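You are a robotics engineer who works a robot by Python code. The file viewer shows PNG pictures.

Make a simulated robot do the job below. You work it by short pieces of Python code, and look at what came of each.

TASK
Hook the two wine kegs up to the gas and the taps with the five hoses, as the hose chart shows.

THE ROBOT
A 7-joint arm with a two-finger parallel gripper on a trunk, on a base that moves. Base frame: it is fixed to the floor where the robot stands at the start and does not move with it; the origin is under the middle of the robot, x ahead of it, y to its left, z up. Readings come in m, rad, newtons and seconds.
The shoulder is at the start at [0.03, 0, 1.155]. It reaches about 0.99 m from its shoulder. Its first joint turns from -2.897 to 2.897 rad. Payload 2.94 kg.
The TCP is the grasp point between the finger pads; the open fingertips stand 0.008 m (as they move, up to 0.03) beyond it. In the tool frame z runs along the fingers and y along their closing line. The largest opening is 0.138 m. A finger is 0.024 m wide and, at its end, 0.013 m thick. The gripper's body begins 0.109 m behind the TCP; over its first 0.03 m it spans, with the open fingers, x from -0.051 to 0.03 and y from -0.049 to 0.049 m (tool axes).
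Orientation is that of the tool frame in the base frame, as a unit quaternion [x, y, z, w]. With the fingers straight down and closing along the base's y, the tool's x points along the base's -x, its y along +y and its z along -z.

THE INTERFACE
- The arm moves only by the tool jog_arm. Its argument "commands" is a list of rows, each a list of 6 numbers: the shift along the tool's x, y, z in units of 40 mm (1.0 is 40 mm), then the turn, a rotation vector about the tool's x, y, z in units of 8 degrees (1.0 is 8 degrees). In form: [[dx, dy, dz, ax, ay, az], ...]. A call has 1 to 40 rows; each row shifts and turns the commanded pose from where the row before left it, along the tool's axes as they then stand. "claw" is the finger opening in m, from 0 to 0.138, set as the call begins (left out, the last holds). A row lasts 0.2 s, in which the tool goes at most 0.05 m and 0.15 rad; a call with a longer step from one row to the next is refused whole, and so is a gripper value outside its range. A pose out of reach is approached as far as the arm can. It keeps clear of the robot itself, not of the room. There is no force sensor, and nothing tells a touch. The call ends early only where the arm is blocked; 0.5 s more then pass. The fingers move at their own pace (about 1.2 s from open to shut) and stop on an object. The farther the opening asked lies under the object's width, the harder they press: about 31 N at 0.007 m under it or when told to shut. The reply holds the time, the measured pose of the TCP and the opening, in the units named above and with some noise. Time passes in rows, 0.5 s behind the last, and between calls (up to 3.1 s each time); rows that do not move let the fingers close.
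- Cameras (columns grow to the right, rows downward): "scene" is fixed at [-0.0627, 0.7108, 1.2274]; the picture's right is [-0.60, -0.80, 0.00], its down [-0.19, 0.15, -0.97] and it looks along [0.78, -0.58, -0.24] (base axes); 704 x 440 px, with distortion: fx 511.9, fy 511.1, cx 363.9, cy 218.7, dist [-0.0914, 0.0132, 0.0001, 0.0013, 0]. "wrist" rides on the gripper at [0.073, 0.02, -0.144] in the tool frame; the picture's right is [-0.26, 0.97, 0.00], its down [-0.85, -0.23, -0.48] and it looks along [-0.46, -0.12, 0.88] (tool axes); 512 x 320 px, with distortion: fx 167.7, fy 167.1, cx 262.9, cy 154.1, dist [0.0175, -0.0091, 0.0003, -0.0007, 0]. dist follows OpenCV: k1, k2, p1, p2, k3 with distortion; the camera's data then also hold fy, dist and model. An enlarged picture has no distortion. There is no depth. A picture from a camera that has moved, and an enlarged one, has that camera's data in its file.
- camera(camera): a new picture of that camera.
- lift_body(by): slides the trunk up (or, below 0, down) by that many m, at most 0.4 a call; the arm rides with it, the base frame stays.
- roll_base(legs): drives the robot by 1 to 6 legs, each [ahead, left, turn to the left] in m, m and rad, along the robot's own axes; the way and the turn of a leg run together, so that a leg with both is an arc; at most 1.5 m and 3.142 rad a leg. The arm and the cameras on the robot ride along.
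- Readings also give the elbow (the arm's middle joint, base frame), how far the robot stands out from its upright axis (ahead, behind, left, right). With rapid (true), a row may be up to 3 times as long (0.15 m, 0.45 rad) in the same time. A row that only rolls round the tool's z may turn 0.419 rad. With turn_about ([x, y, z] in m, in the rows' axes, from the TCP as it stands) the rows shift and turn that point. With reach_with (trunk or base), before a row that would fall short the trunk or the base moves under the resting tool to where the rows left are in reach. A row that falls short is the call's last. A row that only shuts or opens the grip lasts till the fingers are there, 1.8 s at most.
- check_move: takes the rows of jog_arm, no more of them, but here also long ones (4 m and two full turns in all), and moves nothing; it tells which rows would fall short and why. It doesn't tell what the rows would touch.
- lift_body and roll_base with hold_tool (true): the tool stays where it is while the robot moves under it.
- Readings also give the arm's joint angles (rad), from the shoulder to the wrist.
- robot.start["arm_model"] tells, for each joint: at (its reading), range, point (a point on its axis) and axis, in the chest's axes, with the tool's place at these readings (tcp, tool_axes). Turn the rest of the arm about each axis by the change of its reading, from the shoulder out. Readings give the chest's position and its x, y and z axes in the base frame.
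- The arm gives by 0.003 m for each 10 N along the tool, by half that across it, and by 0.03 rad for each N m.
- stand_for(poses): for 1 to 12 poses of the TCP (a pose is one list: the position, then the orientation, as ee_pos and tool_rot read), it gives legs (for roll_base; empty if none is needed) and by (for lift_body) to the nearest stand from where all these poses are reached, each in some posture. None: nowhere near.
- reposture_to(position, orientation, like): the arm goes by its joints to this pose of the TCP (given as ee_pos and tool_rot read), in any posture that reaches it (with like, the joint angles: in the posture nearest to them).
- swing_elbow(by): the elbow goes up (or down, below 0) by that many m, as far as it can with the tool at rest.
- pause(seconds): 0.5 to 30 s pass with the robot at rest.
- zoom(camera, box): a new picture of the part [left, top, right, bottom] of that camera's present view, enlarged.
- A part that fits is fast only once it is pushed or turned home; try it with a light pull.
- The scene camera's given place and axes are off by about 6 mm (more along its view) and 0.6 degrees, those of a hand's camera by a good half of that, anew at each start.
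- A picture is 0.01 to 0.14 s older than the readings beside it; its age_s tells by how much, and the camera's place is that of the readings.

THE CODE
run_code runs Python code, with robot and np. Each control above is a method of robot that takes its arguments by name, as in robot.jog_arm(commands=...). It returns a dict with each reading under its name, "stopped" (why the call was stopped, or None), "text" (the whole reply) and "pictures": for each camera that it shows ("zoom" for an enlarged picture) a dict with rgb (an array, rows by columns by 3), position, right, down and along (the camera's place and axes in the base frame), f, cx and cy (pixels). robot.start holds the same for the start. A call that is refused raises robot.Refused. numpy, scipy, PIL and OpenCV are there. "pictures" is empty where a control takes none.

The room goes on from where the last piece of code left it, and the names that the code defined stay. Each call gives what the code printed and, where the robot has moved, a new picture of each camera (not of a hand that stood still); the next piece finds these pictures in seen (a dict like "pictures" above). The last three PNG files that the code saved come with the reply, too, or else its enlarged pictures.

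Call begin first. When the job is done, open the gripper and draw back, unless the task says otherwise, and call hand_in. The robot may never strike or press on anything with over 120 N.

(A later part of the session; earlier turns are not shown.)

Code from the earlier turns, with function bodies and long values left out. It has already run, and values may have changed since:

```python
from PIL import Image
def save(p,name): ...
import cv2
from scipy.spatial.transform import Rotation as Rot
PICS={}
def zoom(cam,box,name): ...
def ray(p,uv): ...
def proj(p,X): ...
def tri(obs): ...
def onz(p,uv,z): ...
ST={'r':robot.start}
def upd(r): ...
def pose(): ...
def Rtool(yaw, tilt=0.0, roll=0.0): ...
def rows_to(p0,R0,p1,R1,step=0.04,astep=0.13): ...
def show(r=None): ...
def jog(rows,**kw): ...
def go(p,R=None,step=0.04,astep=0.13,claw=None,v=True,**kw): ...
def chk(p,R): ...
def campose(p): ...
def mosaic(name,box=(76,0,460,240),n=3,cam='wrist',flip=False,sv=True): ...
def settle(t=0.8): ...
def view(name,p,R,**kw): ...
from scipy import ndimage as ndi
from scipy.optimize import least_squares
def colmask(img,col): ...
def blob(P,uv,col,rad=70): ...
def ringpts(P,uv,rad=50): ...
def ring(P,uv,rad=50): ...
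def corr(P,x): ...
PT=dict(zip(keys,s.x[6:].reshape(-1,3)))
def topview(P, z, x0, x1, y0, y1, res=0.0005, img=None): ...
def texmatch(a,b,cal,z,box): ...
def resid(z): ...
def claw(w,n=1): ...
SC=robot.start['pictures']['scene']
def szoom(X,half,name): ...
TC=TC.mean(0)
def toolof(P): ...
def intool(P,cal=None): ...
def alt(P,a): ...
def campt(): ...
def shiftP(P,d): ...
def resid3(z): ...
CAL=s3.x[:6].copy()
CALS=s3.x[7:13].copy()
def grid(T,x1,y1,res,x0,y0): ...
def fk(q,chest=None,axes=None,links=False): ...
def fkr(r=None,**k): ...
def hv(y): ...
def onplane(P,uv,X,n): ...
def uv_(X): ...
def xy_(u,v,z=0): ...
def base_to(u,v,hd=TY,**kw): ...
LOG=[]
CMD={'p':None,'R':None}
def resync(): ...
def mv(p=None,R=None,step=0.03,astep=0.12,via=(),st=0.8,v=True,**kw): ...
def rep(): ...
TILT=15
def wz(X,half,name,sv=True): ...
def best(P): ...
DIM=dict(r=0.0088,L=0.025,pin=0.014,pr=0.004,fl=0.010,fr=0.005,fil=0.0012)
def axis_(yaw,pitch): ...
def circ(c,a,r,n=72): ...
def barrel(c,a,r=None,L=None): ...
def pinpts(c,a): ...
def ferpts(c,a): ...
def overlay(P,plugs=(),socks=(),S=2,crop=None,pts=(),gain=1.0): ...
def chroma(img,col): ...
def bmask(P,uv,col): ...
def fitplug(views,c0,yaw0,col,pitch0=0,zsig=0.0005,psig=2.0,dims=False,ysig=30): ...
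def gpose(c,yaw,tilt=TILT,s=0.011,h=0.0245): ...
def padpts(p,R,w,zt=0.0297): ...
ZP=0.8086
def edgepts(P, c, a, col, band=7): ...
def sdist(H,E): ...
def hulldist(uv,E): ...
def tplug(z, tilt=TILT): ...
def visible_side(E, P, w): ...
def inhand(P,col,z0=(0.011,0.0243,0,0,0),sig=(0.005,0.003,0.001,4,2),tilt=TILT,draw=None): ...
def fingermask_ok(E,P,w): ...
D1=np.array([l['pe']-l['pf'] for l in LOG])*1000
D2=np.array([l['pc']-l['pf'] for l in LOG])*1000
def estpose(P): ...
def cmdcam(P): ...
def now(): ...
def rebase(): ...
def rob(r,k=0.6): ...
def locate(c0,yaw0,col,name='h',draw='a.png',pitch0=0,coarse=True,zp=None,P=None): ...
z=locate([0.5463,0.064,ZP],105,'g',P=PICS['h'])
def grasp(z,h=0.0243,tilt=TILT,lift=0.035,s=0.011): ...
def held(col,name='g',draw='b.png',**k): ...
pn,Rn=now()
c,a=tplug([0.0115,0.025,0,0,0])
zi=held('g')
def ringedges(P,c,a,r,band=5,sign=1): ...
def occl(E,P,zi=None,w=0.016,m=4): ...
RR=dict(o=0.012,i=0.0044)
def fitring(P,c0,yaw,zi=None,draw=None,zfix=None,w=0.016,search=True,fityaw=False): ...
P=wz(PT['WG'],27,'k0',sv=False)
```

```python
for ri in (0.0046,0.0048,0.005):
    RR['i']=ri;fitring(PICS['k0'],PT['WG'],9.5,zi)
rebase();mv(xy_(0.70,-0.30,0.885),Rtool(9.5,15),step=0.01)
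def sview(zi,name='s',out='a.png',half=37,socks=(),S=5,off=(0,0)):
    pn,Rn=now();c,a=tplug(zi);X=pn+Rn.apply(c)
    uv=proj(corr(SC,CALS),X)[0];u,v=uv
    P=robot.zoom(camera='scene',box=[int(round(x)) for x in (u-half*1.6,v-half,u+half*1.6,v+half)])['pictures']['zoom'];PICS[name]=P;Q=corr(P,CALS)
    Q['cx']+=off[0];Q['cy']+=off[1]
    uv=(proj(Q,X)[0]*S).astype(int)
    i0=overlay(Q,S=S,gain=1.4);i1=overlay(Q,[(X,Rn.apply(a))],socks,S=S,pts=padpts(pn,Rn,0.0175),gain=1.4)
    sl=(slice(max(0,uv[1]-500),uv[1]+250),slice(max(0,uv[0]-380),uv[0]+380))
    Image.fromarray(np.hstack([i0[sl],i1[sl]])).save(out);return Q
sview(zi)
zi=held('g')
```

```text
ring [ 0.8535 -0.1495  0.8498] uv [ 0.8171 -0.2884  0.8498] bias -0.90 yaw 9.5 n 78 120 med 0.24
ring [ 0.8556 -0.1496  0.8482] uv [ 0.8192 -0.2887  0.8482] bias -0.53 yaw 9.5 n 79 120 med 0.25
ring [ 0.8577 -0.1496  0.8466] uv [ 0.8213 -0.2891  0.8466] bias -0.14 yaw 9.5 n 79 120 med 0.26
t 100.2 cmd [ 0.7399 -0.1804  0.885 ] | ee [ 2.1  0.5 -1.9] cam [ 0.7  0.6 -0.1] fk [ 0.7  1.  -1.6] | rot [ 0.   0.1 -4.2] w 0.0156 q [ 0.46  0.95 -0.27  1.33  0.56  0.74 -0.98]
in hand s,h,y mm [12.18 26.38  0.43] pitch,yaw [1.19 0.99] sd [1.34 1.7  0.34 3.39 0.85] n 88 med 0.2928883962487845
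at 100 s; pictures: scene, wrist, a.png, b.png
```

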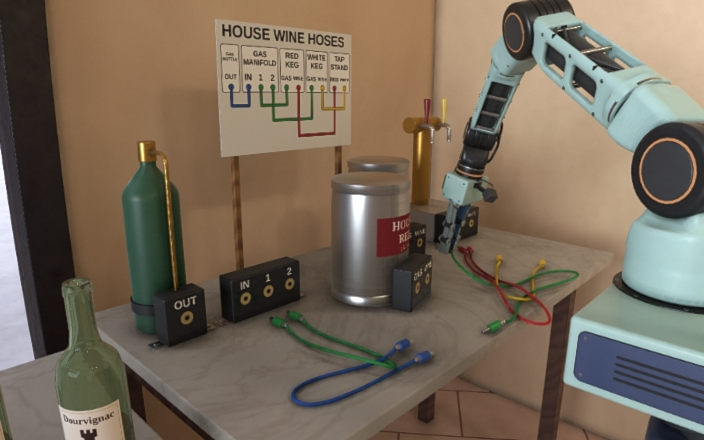

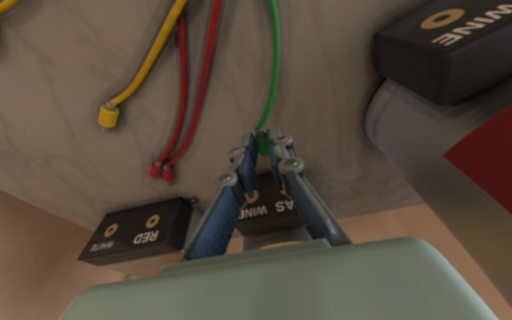

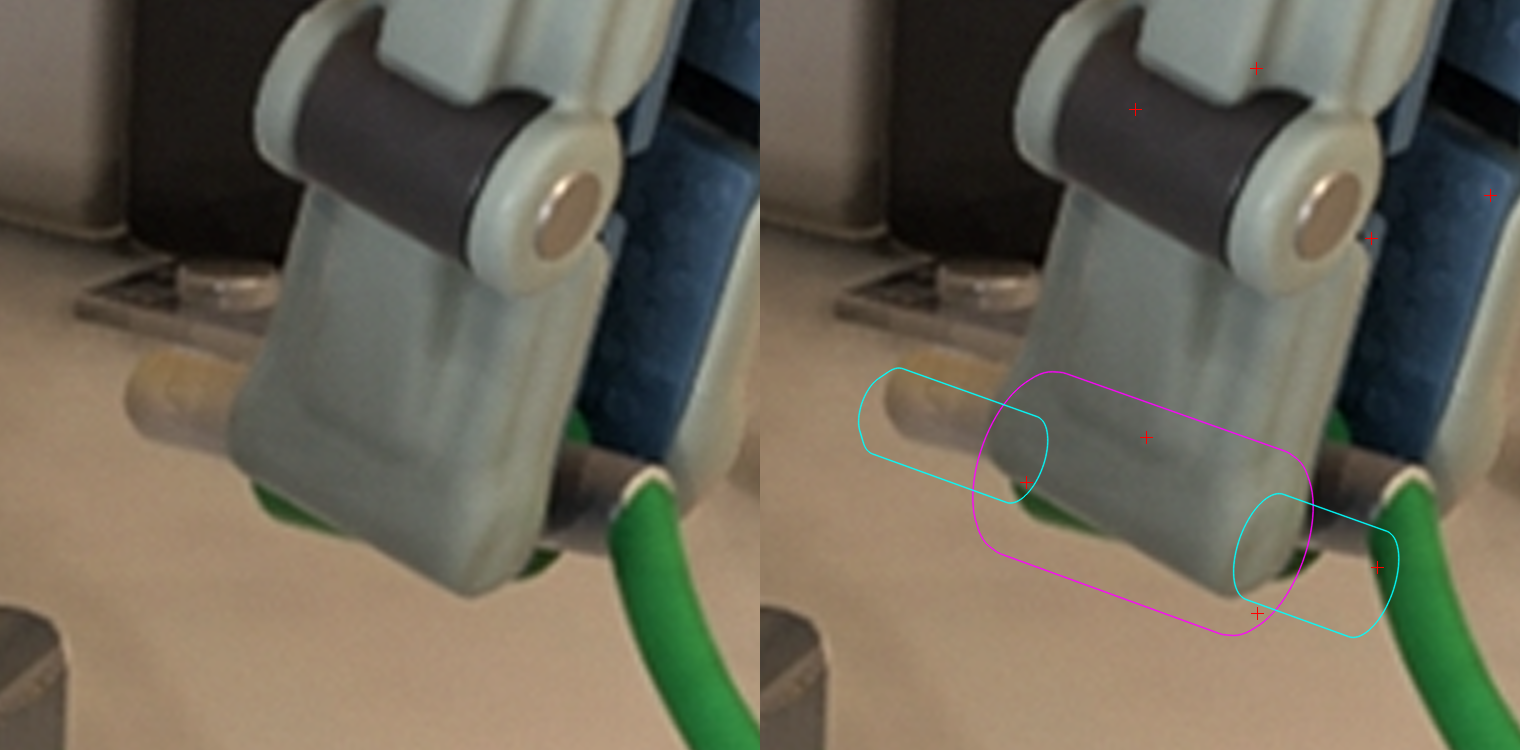

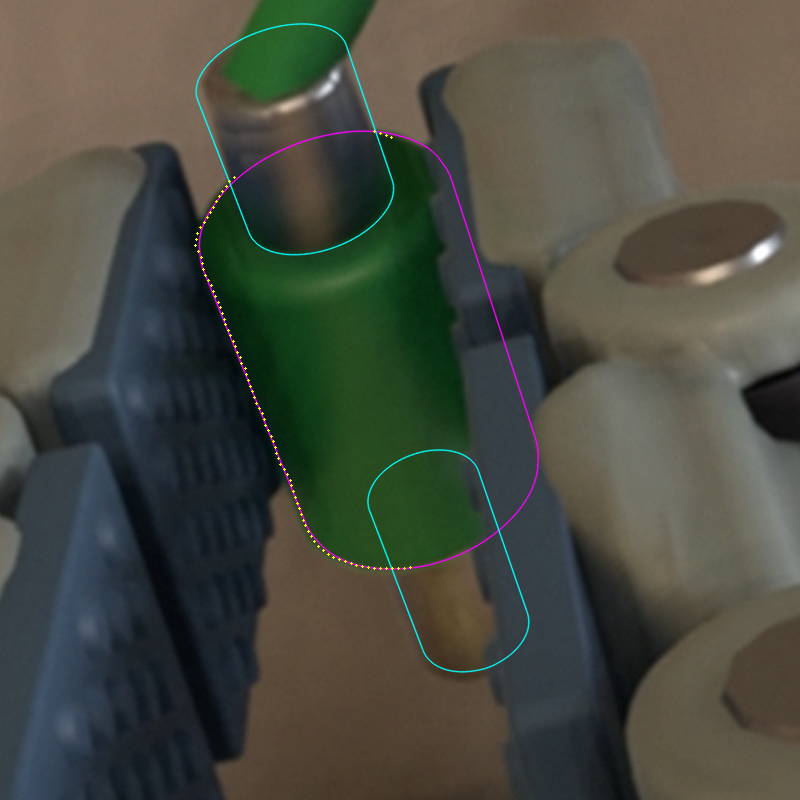

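```python
RR['i']=0.005;ZP=0.8076;ZS=0.846
def inhand(P,col,z0=(0.0115,0.025,0,0,0,-0.5),sig=(0.004,0.002,0.0003,0.7,0.5,0.6),tilt=TILT,draw=None,zs=None):
    Q=intool(P);z=np.array(z0 if zs is None else zs,float)
    for band in (12,7,5):
        E=visible_side(edgepts(Q,*tplug(z,tilt),col,band),Q,0.016)
        s=least_squares(lambda z_:np.r_[rob((hulldist(proj(Q,barrel(*tplug(z_,tilt))),E)-z_[5])*0.5),(z_-z0)/np.array(sig)],z,x_scale=[.001,.001,.001,1,1,1]);z=s.x
    print('in hand s,h,y mm',(z[:3]*1000).round(2),'pitch,yaw,bias',z[3:].round(2),'n',len(E),'med %.2f'%(np.median(abs(s.fun[:-6]))*2))
    if draw:
        im=overlay(Q,[tplug(z,tilt)],S=2,gain=1.3)
        for e in E: cv2.circle(im,tuple(int(round(x)) for x in (e+0.5)*2-0.5),1,(255,255,0),-1)
        Image.fromarray(im[:,220:820]).save(draw)
    return z
for n in ('g0','g1','g'): zi=inhand(PICS[n],'g')
def tip_in_tool(zi):
    c,a=tplug(zi);return c+a*(DIM['L']/2+DIM['pin']),a
def aimpose(X,yaw,zi,gap,lat=0,up=0):
    R=Rtool(yaw,TILT-zi[3]*0);t,a=tip_in_tool(zi);return X-gap*hv(yaw)+lat*hv(yaw+90)+[0,0,up]-R.apply(t),R
def rel(P,X,yaw,zi):
    pn,Rn=estpose(P);t,a=tip_in_tool(zi);d=pn+Rn.apply(t)-X;aw=Rn.apply(a)
    o=np.array([-d@hv(yaw),d@hv(yaw+90),d[2]]);print('   gap %.1f lat %.1f up %.1f mm; yaw %.1f pitch %.1f'%(*(o*1000),np.degrees(np.arctan2(aw[1],aw[0]))-yaw,np.degrees(np.arcsin(aw[2]))));return o
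def lookring(X,yaw,zi,name='k',draw='a.png',**k):
    pn,Rn=now();P=wz((X*2+pn+Rn.apply(tip_in_tool(zi)[0]))/3,27,name,sv=False)
    z=fitring(P,X,yaw,zi,draw=None,**k);rel(P,z[:3],yaw,zi)
    z2=fitring(P,z[:3],yaw,zi,draw=draw,zfix=ZS,search=False);o=rel(P,z2[:3],yaw,zi);return z[:3],z2[:3],o
X=PT['WW']+[-0.001,0.0005,0]
rebase();mv(*aimpose(X,9.5,zi,0.035,0.012),step=0.01)
X1,X2,o=lookring(X,9.5,zi,draw='b.png')
rebase();mv(*aimpose(X2,9.5,zi,0.005),step=0.006)
X1,X2,o=lookring(X2,9.5,zi,draw='c.png',search=False)
Q=sview(zi,socks=[(X2,hv(9.5))])
```

```text
in hand s,h,y mm [11.59 24.47  0.21] pitch,yaw,bias [ 0.01  0.57 -0.4 ] n 85 med 0.41
in hand s,h,y mm [11.94 24.87 -0.05] pitch,yaw,bias [-0.16  0.2  -0.46] n 92 med 0.52
in hand s,h,y mm [11.72 25.81  0.42] pitch,yaw,bias [ 0.17  0.38 -0.54] n 88 med 0.37
t 102.8 cmd [ 0.7938 -0.2096  0.8722] | ee [-0.5 -0.7  1.2] cam [-0.4 -2.5  1.5] fk [-0.1 -1.5  1.1] | rot [ 1.2 -2.1  2.9] w 0.0156 q [ 0.5   1.14 -0.28  0.95  0.53  0.9  -0.9 ]
ring [ 0.8674 -0.2082  0.847 ] uv [ 0.8212 -0.3485  0.847 ] bias -0.07 yaw 9.5 n 77 117 med 0.24
   gap 35.1 lat 10.1 up 0.8 mm; yaw 0.6 pitch 0.2
ring [ 0.8687 -0.2082  0.846 ] uv [ 0.8224 -0.3488  0.846 ] bias -0.08 yaw 9.5 n 77 118 med 0.29
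   gap 36.4 lat 10.3 up 1.8 mm; yaw 0.6 pitch 0.2
t 105.1 cmd [ 0.8262 -0.216   0.8717] | ee [-0.2  0.8  0.4] cam [-1.7  1.8  1.1] fk [-0.3  1.3  1. ] | rot [-1.3 -0.5  4.5] w 0.0156 q [ 0.52  1.28 -0.3   0.68  0.51  1.03 -0.81]
ring [ 0.8692 -0.2089  0.846 ] uv [ 0.8228 -0.3495  0.846 ] bias 0.02 yaw 9.5 n 52 44 med 0.26
   gap 5.8 lat 2.3 up 0.9 mm; yaw 0.6 pitch 0.2
ring [ 0.8692 -0.2089  0.846 ] uv [ 0.8228 -0.3495  0.846 ] bias 0.02 yaw 9.5 n 52 44 med 0.26
   gap 5.8 lat 2.3 up 0.9 mm; yaw 0.6 pitch 0.2
at 105 s; pictures: scene, wrist, b.png, c.png, a.png
```

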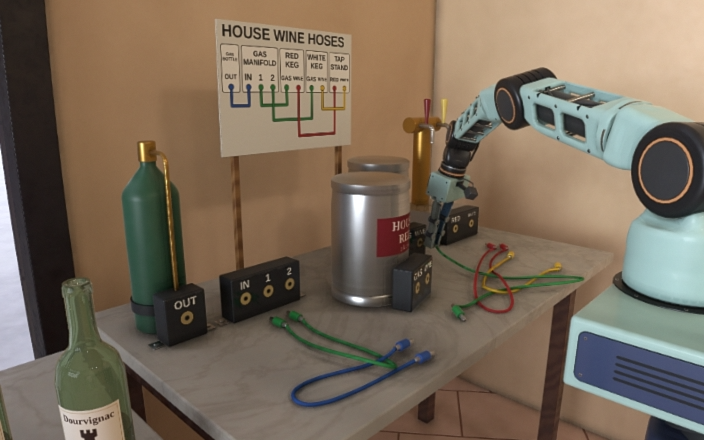

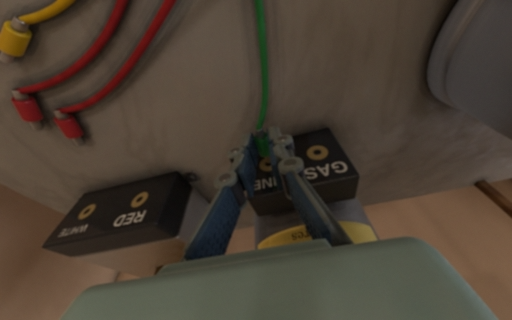

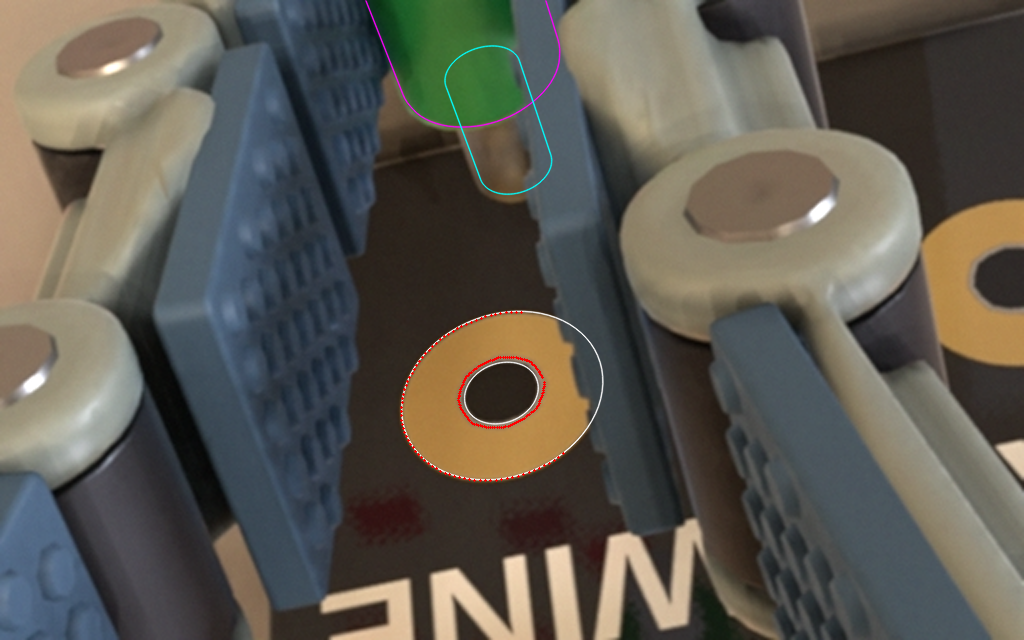

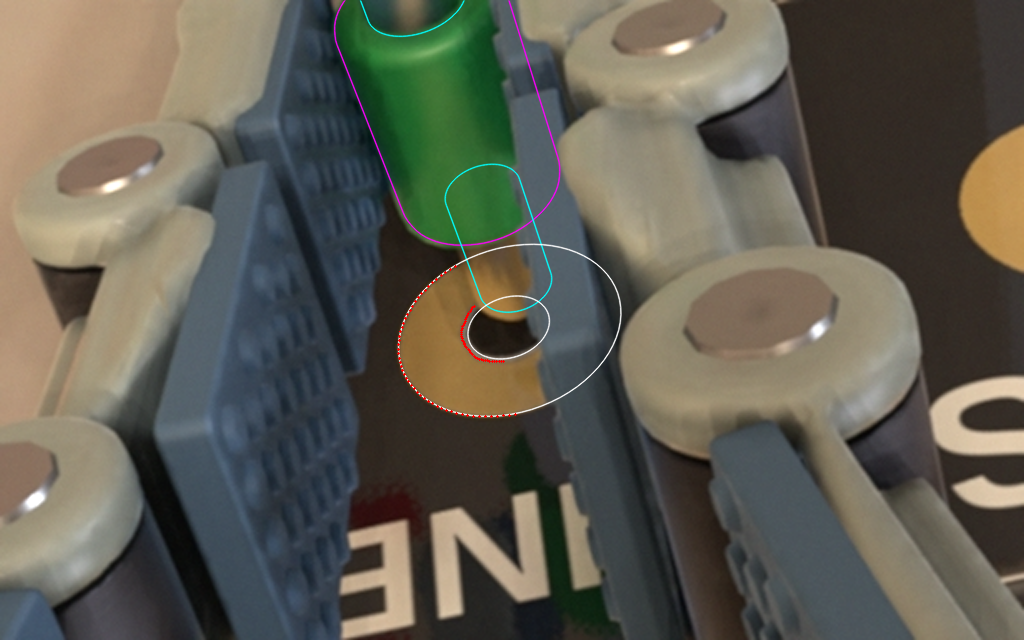

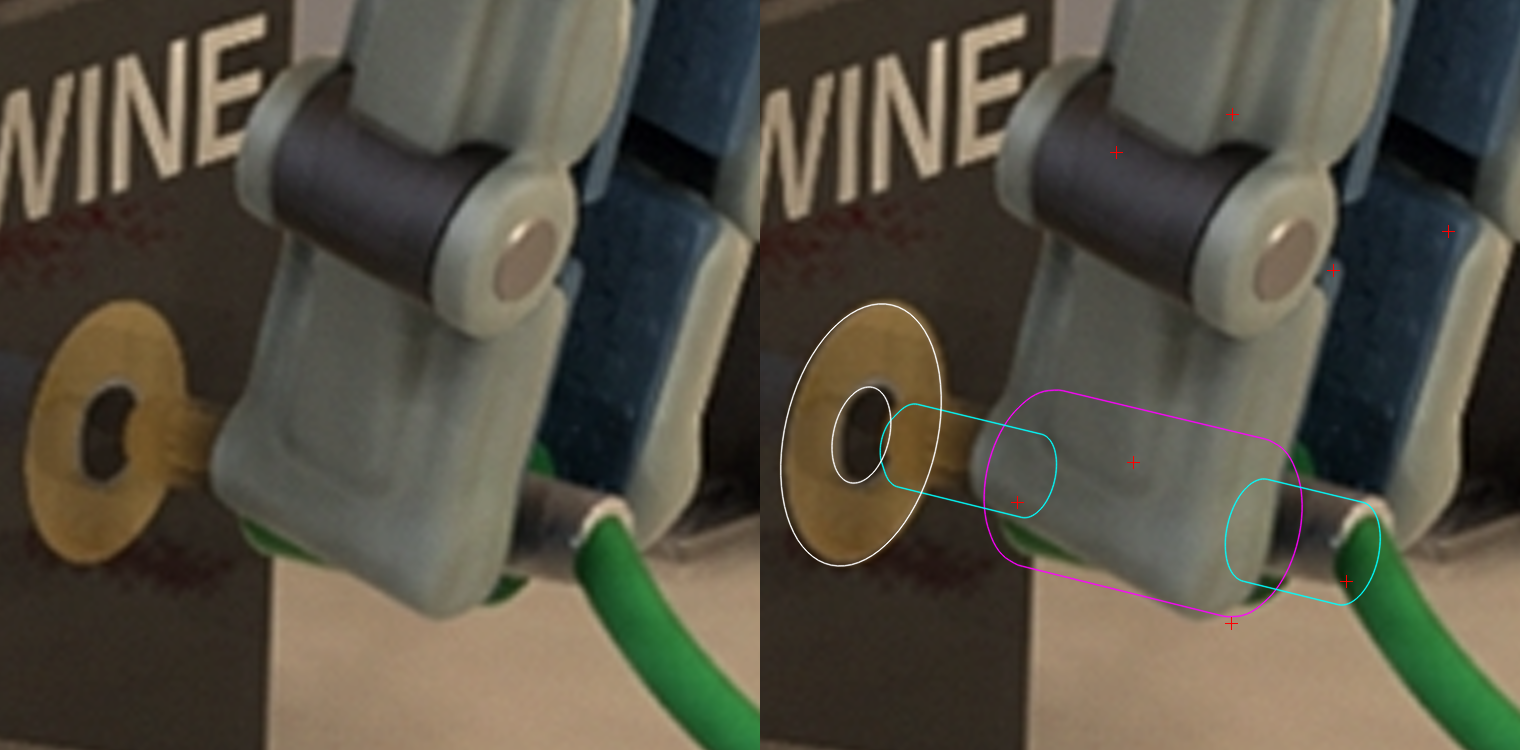

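```python
DIM['pin']=0.0155
def nudge(yaw,fwd=0,lat=0,up=0,step=0.004,st=0.7,v=False,dyaw=0):
    mv(CMD['p']+fwd*hv(yaw)+lat*hv(yaw+90)+[0,0,up],Rot.from_euler('z',dyaw,degrees=True)*CMD['R'],step=step,st=st,v=v)
def align(X,yaw,zi,gap=0.004,n=4,tol=0.0005):
    for i in range(n):
        X1,X,o=lookring(X,yaw,zi,draw='c.png',search=False)
        pn,Rn=now();o1=o.copy();o[2]+=0.5*(X[2]-X1[2]);o[0]+=0.5*(X1-X)@hv(yaw)
        if abs(o[1])<tol and abs(o[2])<tol*1.2 and abs(o[0]-gap)<0.002: break
        if i<n-1: nudge(yaw,o[0]-gap,-o[1],-o[2])
    return X,o
PT['WW']=X2.copy()
nudge(9.5,-0.025,step=0.008,st=0)
X=PT['WG']+[-0.0005,0.0005,0]
mv(*aimpose(X,9.5,zi,0.03,0.012),step=0.01)
zi=held('g')
X1,X2,o=lookring(X,9.5,zi,draw='a.png',fityaw=True)
rebase();mv(*aimpose(X2,9.5,zi,0.006),step=0.006)
X,o=align(X2,9.5,zi)
```

```text
t 109.0 cmd [ 0.7886 -0.15    0.8718] | ee [ 0.9  0.  -2.2] cam [ 0.3  1.8 -2.3] fk [ 0.9  0.6 -1.9] | rot [ 1.7 -1.6  5.2] w 0.0156 q [ 0.39  1.06 -0.3   1.15  0.56  0.79 -0.88]
in hand s,h,y mm [11.43 25.39  0.51] pitch,yaw,bias [ 0.2   0.53 -0.42] n 88 med 0.41
ring [ 0.8579 -0.1493  0.8467] uv [ 0.8215 -0.2889  0.8467] bias -0.16 yaw 10.2 n 73 120 med 0.26
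   gap 28.7 lat 12.3 up -2.2 mm; yaw 0.8 pitch 0.2
ring [ 0.8588 -0.1494  0.846 ] uv [ 0.8223 -0.289   0.846 ] bias -0.16 yaw 9.5 n 72 120 med 0.27
   gap 29.5 lat 12.5 up -1.5 mm; yaw 0.8 pitch 0.2
t 111.2 cmd [ 0.8146 -0.1575  0.8713] | ee [-2.2 -2.   2.7] cam [-3.  -0.9  1.1] fk [-1.3 -0.5  2. ] | rot [ 0.4 -1.5 -5.4] w 0.0156 q [ 0.4   1.13 -0.31  0.98  0.54  0.87 -0.82]
ring [ 0.8594 -0.1495  0.845 ] uv [ 0.8229 -0.2893  0.845 ] bias -0.16 yaw 9.5 n 41 11 med 0.09
   gap 8.6 lat -0.6 up 3.0 mm; yaw 0.3 pitch 0.2
ring [ 0.8583 -0.1495  0.846 ] uv [ 0.8219 -0.2891  0.846 ] bias -0.25 yaw 9.5 n 41 11 med 0.07
   gap 7.6 lat -0.8 up 2.0 mm; yaw 0.3 pitch 0.2
ring [ 0.8593 -0.149   0.845 ] uv [ 0.8229 -0.2887  0.845 ] bias -0.15 yaw 9.5 n 48 34 med 0.15
   gap 2.7 lat 0.9 up -0.5 mm; yaw 0.3 pitch 0.2
ring [ 0.8583 -0.1489  0.846 ] uv [ 0.8219 -0.2885  0.846 ] bias -0.23 yaw 9.5 n 48 32 med 0.15
   gap 1.7 lat 0.7 up -1.4 mm; yaw 0.3 pitch 0.2
ring [ 0.8588 -0.1491  0.845 ] uv [ 0.8224 -0.2888  0.845 ] bias -0.20 yaw 9.5 n 44 20 med 0.12
   gap 4.0 lat -0.5 up 0.3 mm; yaw 0.3 pitch 0.2
ring [ 0.8577 -0.1491  0.846 ] uv [ 0.8213 -0.2886  0.846 ] bias -0.29 yaw 9.5 n 43 19 med 0.10
   gap 3.0 lat -0.7 up -0.7 mm; yaw 0.3 pitch 0.2
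ring [ 0.8593 -0.1489  0.8453] uv [ 0.823  -0.2887  0.8453] bias -0.19 yaw 9.5 n 46 25 med 0.13
   gap 4.8 lat 0.3 up 1.2 mm; yaw 0.3 pitch 0.2
ring [ 0.8586 -0.1489  0.846 ] uv [ 0.8223 -0.2885  0.846 ] bias -0.25 yaw 9.5 n 46 25 med 0.11
   gap 4.1 lat 0.2 up 0.5 mm; yaw 0.3 pitch 0.2
at 115 s; pictures: scene, wrist, b.png, a.png, c.png
```

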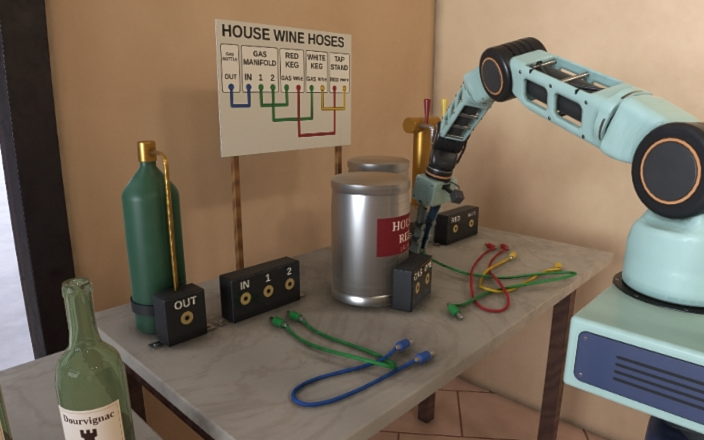

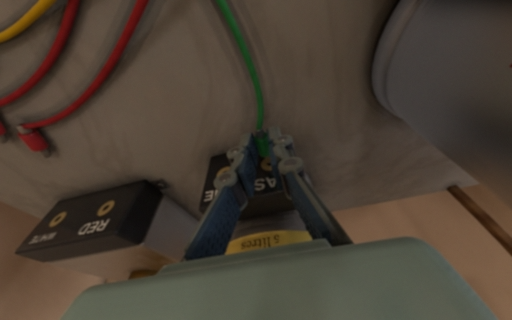

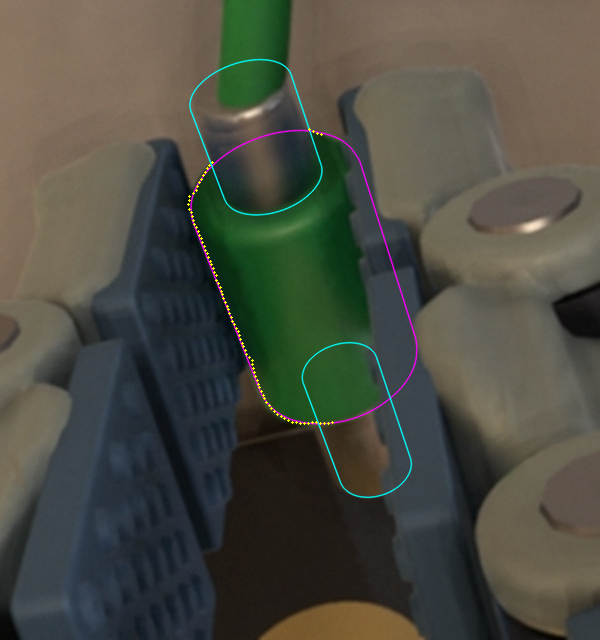

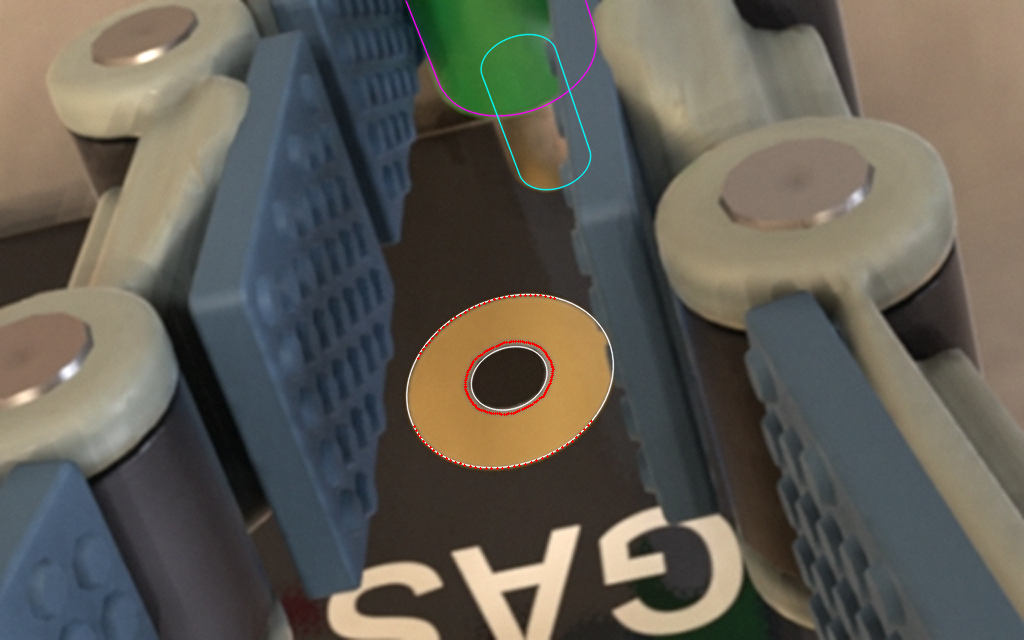

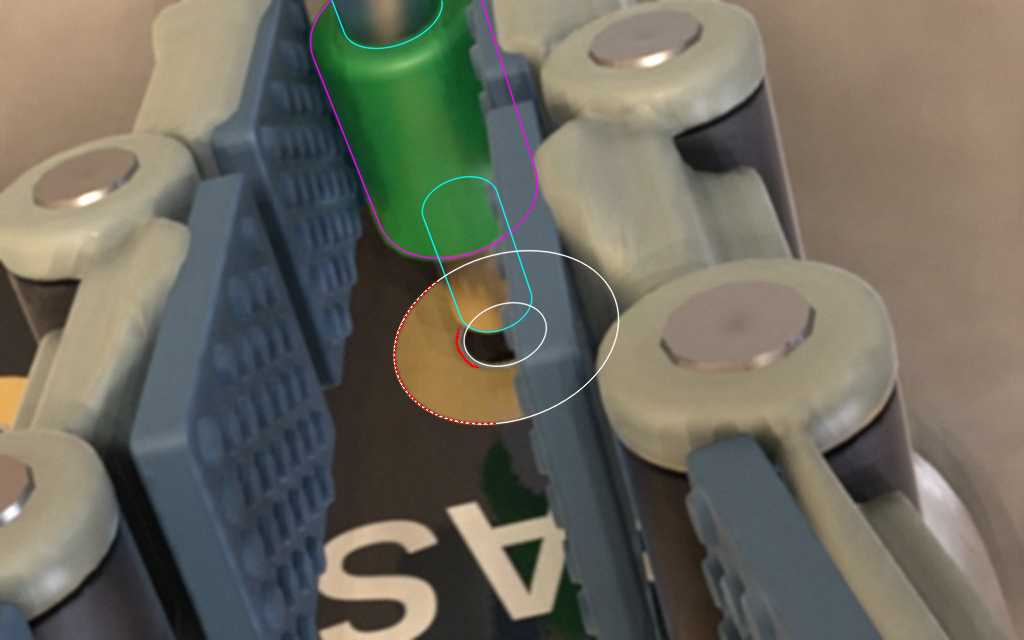

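```python
def status(X,yaw,zi,col,draw='c.png'):
    pn,Rn=now();P=wz(pn+Rn.apply(tplug(zi)[0])+0.008*hv(yaw),27,'k',sv=False)
    z2=inhand(P,col,zs=zi);print('  slip s,h mm',((z2-zi)[:2]*1000).round(1),'w',ST['r']['gripper_width'],'cmd-now',((CMD['p']-pn)*1000).round(1))
    rel(P,X,yaw,z2)
    try:
        z=fitring(P,X,yaw,z2,draw=draw,zfix=ZS,search=False);o=rel(P,z[:3],yaw,z2)
    except Exception as e:
        print('no ring fit',e);Image.fromarray(overlay(P,gain=1.5)).save(draw);o=None
    return z2,o
PT['WG']=X.copy()
nudge(9.5,0.011,0,-0.0006,step=0.002)
z2,o=status(X,9.5,zi,'g')
```

```text
in hand s,h,y mm [11.44 25.5   0.47] pitch,yaw,bias [ 0.41 -0.09 -0.44] n 89 med 0.60
  slip s,h mm [0.  0.1] w 0.0156 cmd-now [ 2.4  0.3 -0.9]
   gap -4.5 lat -0.1 up -1.1 mm; yaw -0.2 pitch 0.3
ring [ 0.8577 -0.149   0.846 ] uv [ 0.8214 -0.2885  0.846 ] bias -0.36 yaw 9.5 n 41 13 med 0.11
   gap -5.4 lat -0.1 up -1.1 mm; yaw -0.2 pitch 0.3
at 117 s; pictures: scene, wrist, c.png
```

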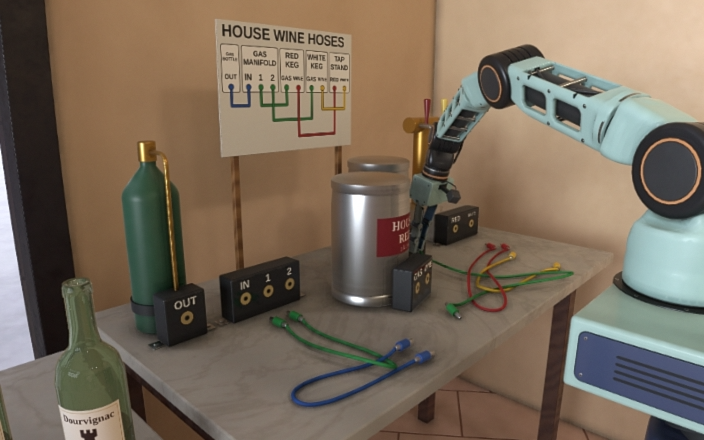

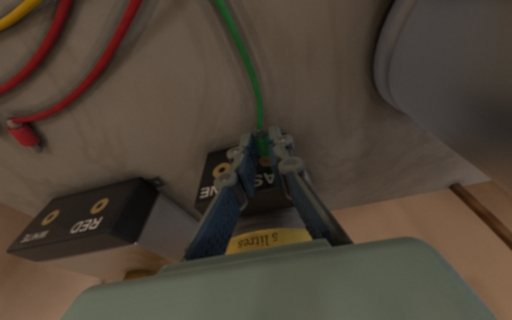

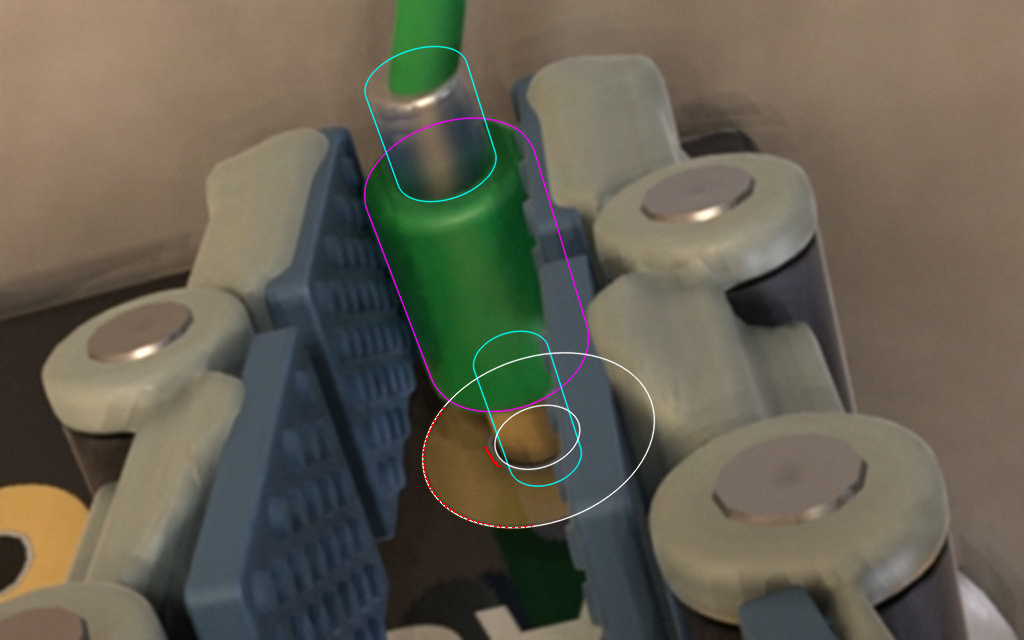

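```python
nudge(9.5,0.007,0,0.0004,step=0.002);z2,o=status(X,9.5,zi,'g',draw='a.png')
nudge(9.5,0.004,0,0,step=0.0015);z2,o=status(X,9.5,zi,'g',draw='b.png')
nudge(9.5,0.002,0,0,step=0.001);z2,o=status(X,9.5,zi,'g',draw='c.png')
```

```text
in hand s,h,y mm [11.43 25.53  0.48] pitch,yaw,bias [ 0.29  0.17 -0.42] n 88 med 0.57
  slip s,h mm [0.  0.1] w 0.0156 cmd-now [ 3.4  1.1 -0.7]
   gap -10.3 lat -0.5 up -1.1 mm; yaw 0.2 pitch -0.0
ring [ 0.8582 -0.1495  0.846 ] uv [ 0.8218 -0.2891  0.846 ] bias -0.24 yaw 9.5 n 17 8 med 0.23
   gap -10.7 lat 0.1 up -1.1 mm; yaw 0.2 pitch -0.0
in hand s,h,y mm [11.55 25.77  0.41] pitch,yaw,bias [ 0.28 -0.01 -0.48] n 88 med 0.45
  slip s,h mm [0.1 0.4] w 0.0156 cmd-now [ 5.3  1.8 -1. ]
   gap -12.2 lat -1.1 up -1.3 mm; yaw -0.2 pitch -0.3
ring [ 0.859  -0.1497  0.846 ] uv [ 0.8225 -0.2894  0.846 ] bias 0.00 yaw 9.5 n 15 0 med 0.08
   gap -12.0 lat -0.3 up -1.3 mm; yaw -0.2 pitch -0.3
in hand s,h,y mm [11.5  25.67  0.44] pitch,yaw,bias [ 0.06  0.6  -0.46] n 87 med 0.39
  slip s,h mm [0.1 0.3] w 0.0156 cmd-now [ 6.5  2.  -0.6]
   gap -12.9 lat -0.7 up -1.7 mm; yaw 0.4 pitch -0.6
ring [ 0.8587 -0.1496  0.846 ] uv [ 0.8223 -0.2893  0.846 ] bias -0.00 yaw 9.5 n 16 0 med 0.03
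   gap -12.9 lat 0.0 up -1.7 mm; yaw 0.4 pitch -0.6
at 122 s; pictures: scene, wrist, a.png, b.png, c.png
```

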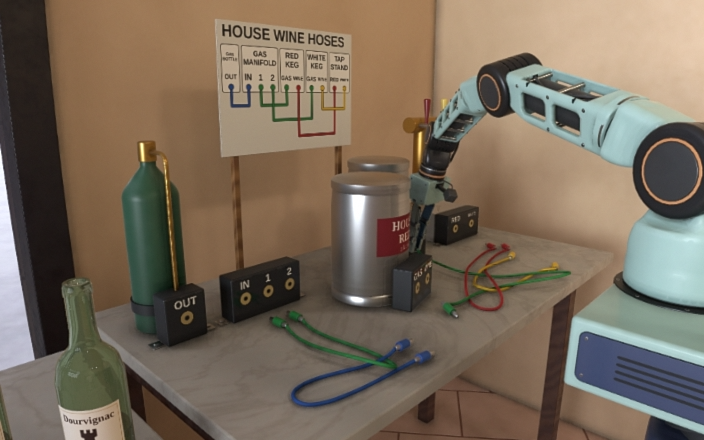

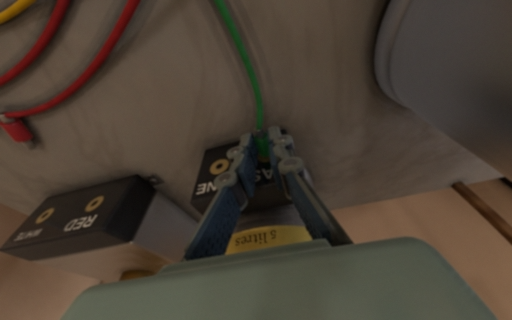

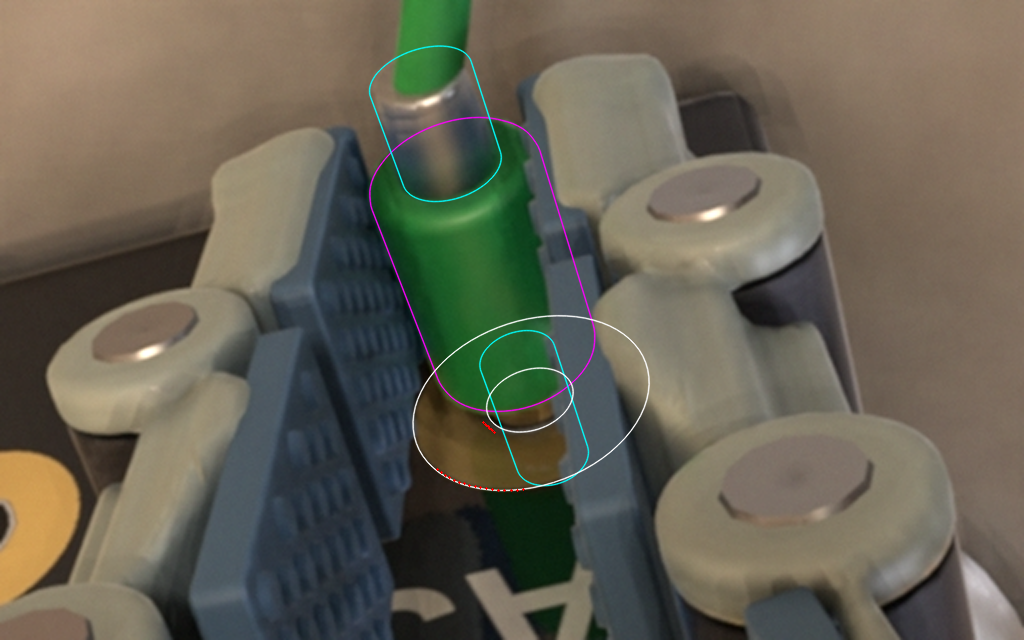

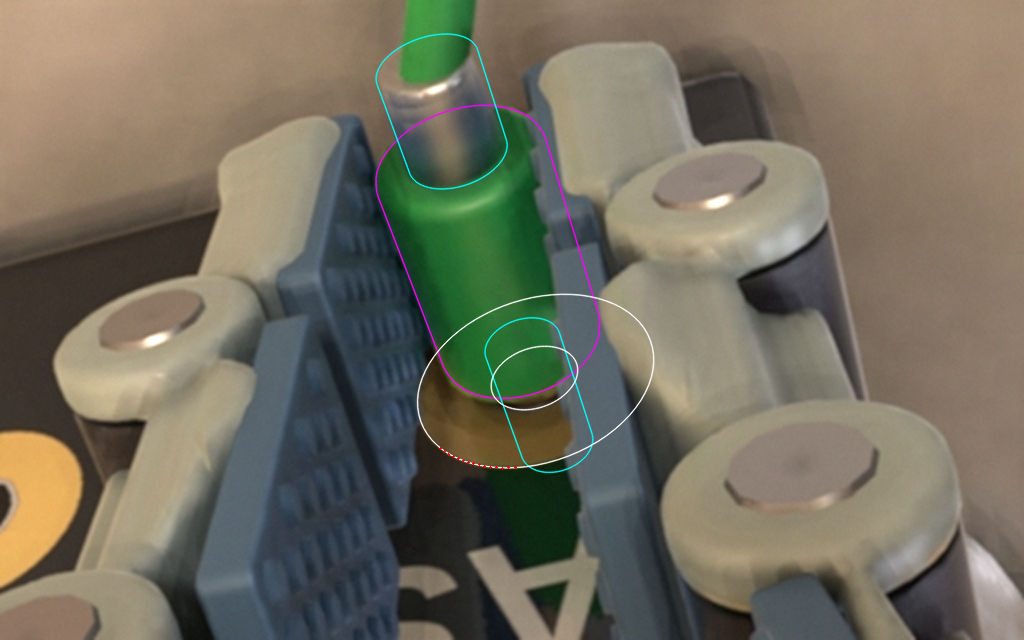

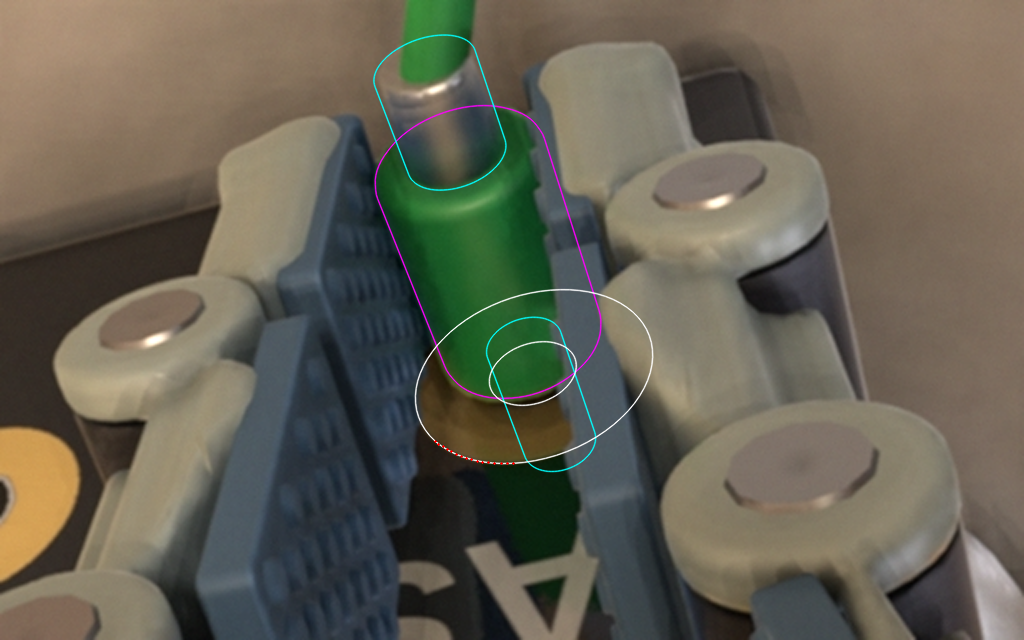

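```python
def track(name,X=None,show_=True):
    # ring of the neighbour socket, seen unhidden, gives the hand's true shift
    pf,Rf=fkr();pn,Rn=now();print(name,'fk',(uv_(pf)*1000).round(1),'cmd-fk',(uv_(CMD['p']-pf)*1000).round(1),'rot',(CMD['R'].inv()*Rn).as_rotvec(degrees=True).round(2),'w',ST['r']['gripper_width'])
    P=robot.zoom(camera='wrist',box=[220,128,306,182])['pictures']['zoom'];PICS[name]=P;return overlay(P,S=2,gain=1.6)[60:560,330:690]
ims=[track('t0')]
for d in (-0.003,-0.002,-0.002):
    nudge(9.5,d,0,0,step=0.001);ims.append(track('t'))
Image.fromarray(np.hstack(ims)).save('a.png')
```

```text
t0 fk [ 796.8 -290.   870.4] cmd-fk [ 6.5  0.9 -0.6] rot [-0.12  0.66  0.2 ] w 0.0156
t fk [ 796.7 -289.9  870.4] cmd-fk [ 3.6  0.8 -0.6] rot [-0.24  0.5   0.13] w 0.0156
t fk [ 795.7 -290.5  870.6] cmd-fk [ 2.5  1.5 -0.9] rot [-0.04  0.19  0.1 ] w 0.0156
t fk [ 795.6 -291.1  870.1] cmd-fk [ 0.7  2.  -0.3] rot [-0.14 -0.24  0.05] w 0.0156
at 126 s; pictures: scene, wrist, a.png
```

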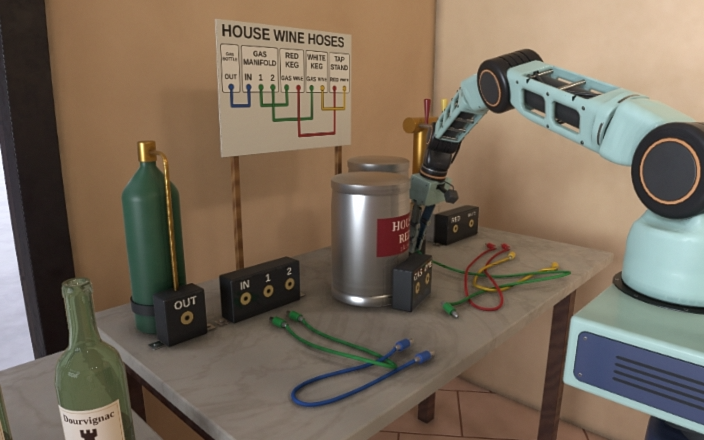

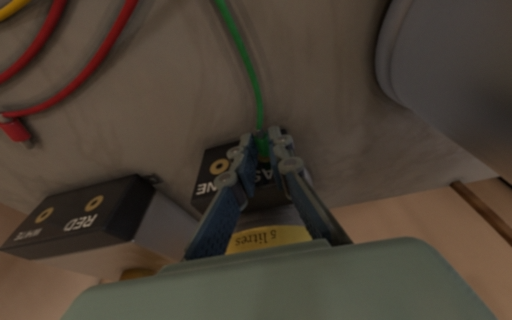

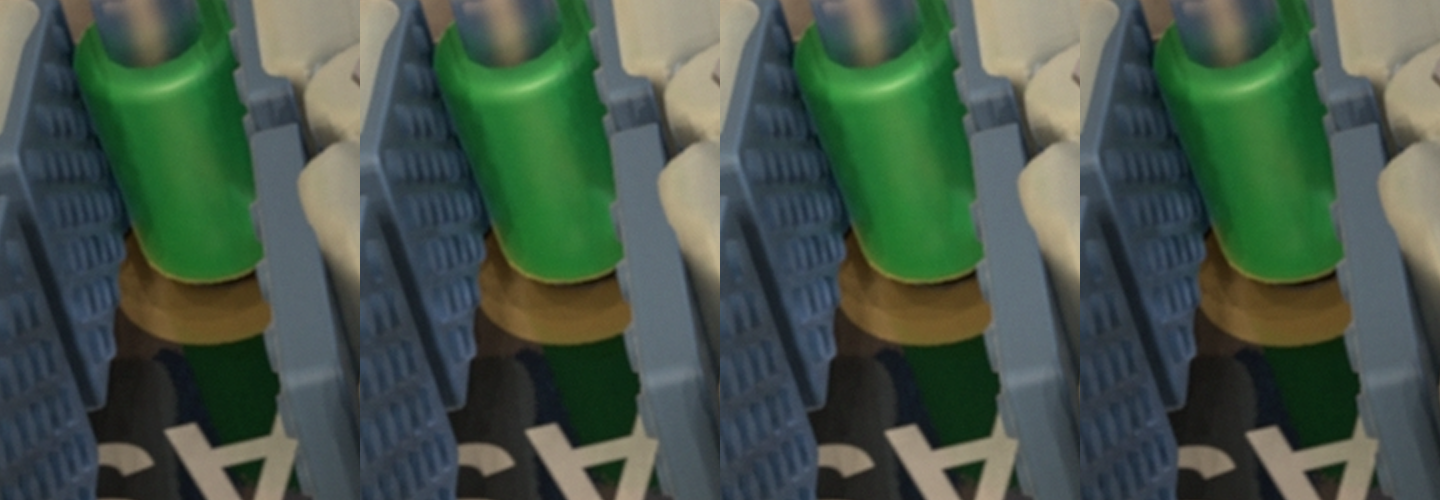

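```python
ims=[]
for d in (-0.002,-0.002):
    nudge(9.5,d,-0.0005,0,step=0.001);ims.append(track('t'))
Image.fromarray(np.hstack(ims)).save('a.png')
```

```text
t fk [ 795.5 -288.5  870.2] cmd-fk [-1.3 -1.  -0.4] rot [-0.18 -0.16  0.13] w 0.0156
t fk [ 791.7 -289.2  868.9] cmd-fk [ 0.5 -0.9  0.9] rot [-0.2  -0.06  0.11] w 0.0156
at 129 s; pictures: scene, wrist, a.png
```

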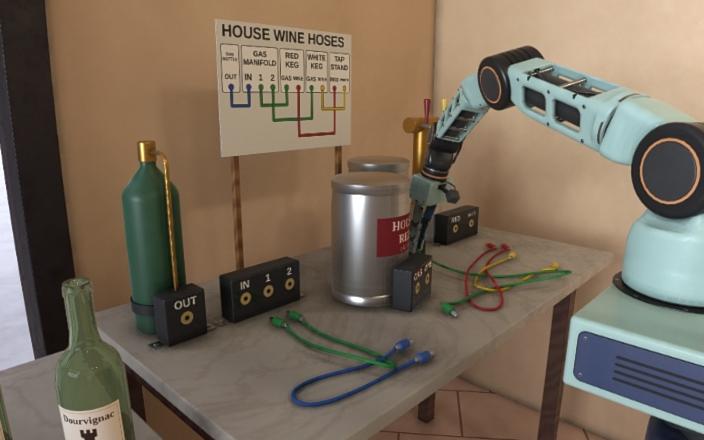

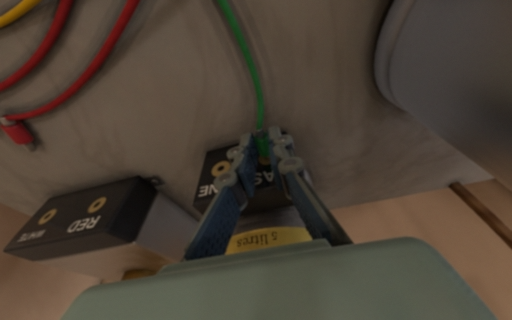

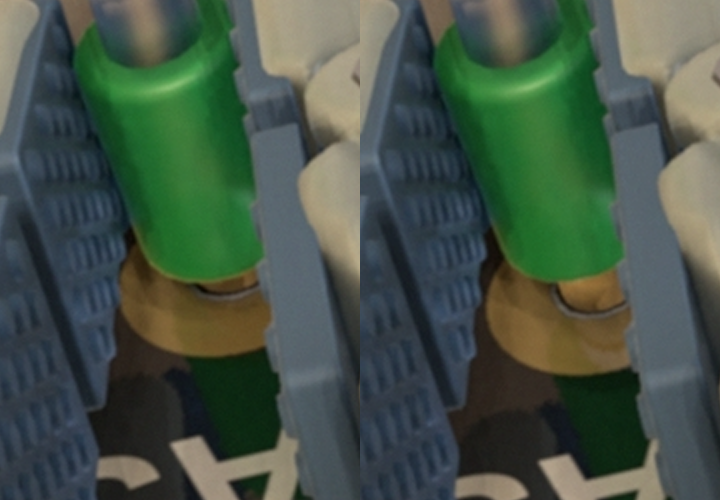

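```python
def kegref():
    P=robot.zoom(camera='scene',box=[330,140,448,214])['pictures']['zoom'];return P['rgb']
K0=kegref()
def kegshift():
    K=kegref();a=cv2.cvtColor(K0,cv2.COLOR_RGB2GRAY).astype(np.float32)[85:200,100:330];b=cv2.cvtColor(K,cv2.COLOR_RGB2GRAY).astype(np.float32)[85:200,100:330]
    print('   keg lid shift px',np.round(cv2.phaseCorrelate(a,b)[0],2))
ims=[]
for d,u in ((0.009,0.0007),(0.002,0),(0.0015,0),(0.0015,0)):
    nudge(9.5,d,0,u,step=0.002);ims.append(track('t'));kegshift()
Image.fromarray(np.hstack(ims)).save('a.png')
```

```text
t fk [ 795.6 -289.7  870.9] cmd-fk [ 5.7 -0.4 -0.4] rot [-0.55  0.66 -0.05] w 0.0156
   keg lid shift px [ 0.05 -0.02]
t fk [ 795.7 -291.1  870.8] cmd-fk [ 7.5  1.  -0.3] rot [-0.48  0.75  0.07] w 0.0156
   keg lid shift px [ 0.02 -0.01]
t fk [ 796.3 -289.8  869.6] cmd-fk [ 8.5 -0.3  0.9] rot [-0.49  0.92  0.1 ] w 0.0156
   keg lid shift px [0.02 0.  ]
t fk [ 797.8 -290.   870.8] cmd-fk [ 8.5 -0.1 -0.3] rot [-0.64  0.98  0.  ] w 0.0156
   keg lid shift px [0.01 0.01]
at 134 s; pictures: scene, wrist, a.png
```

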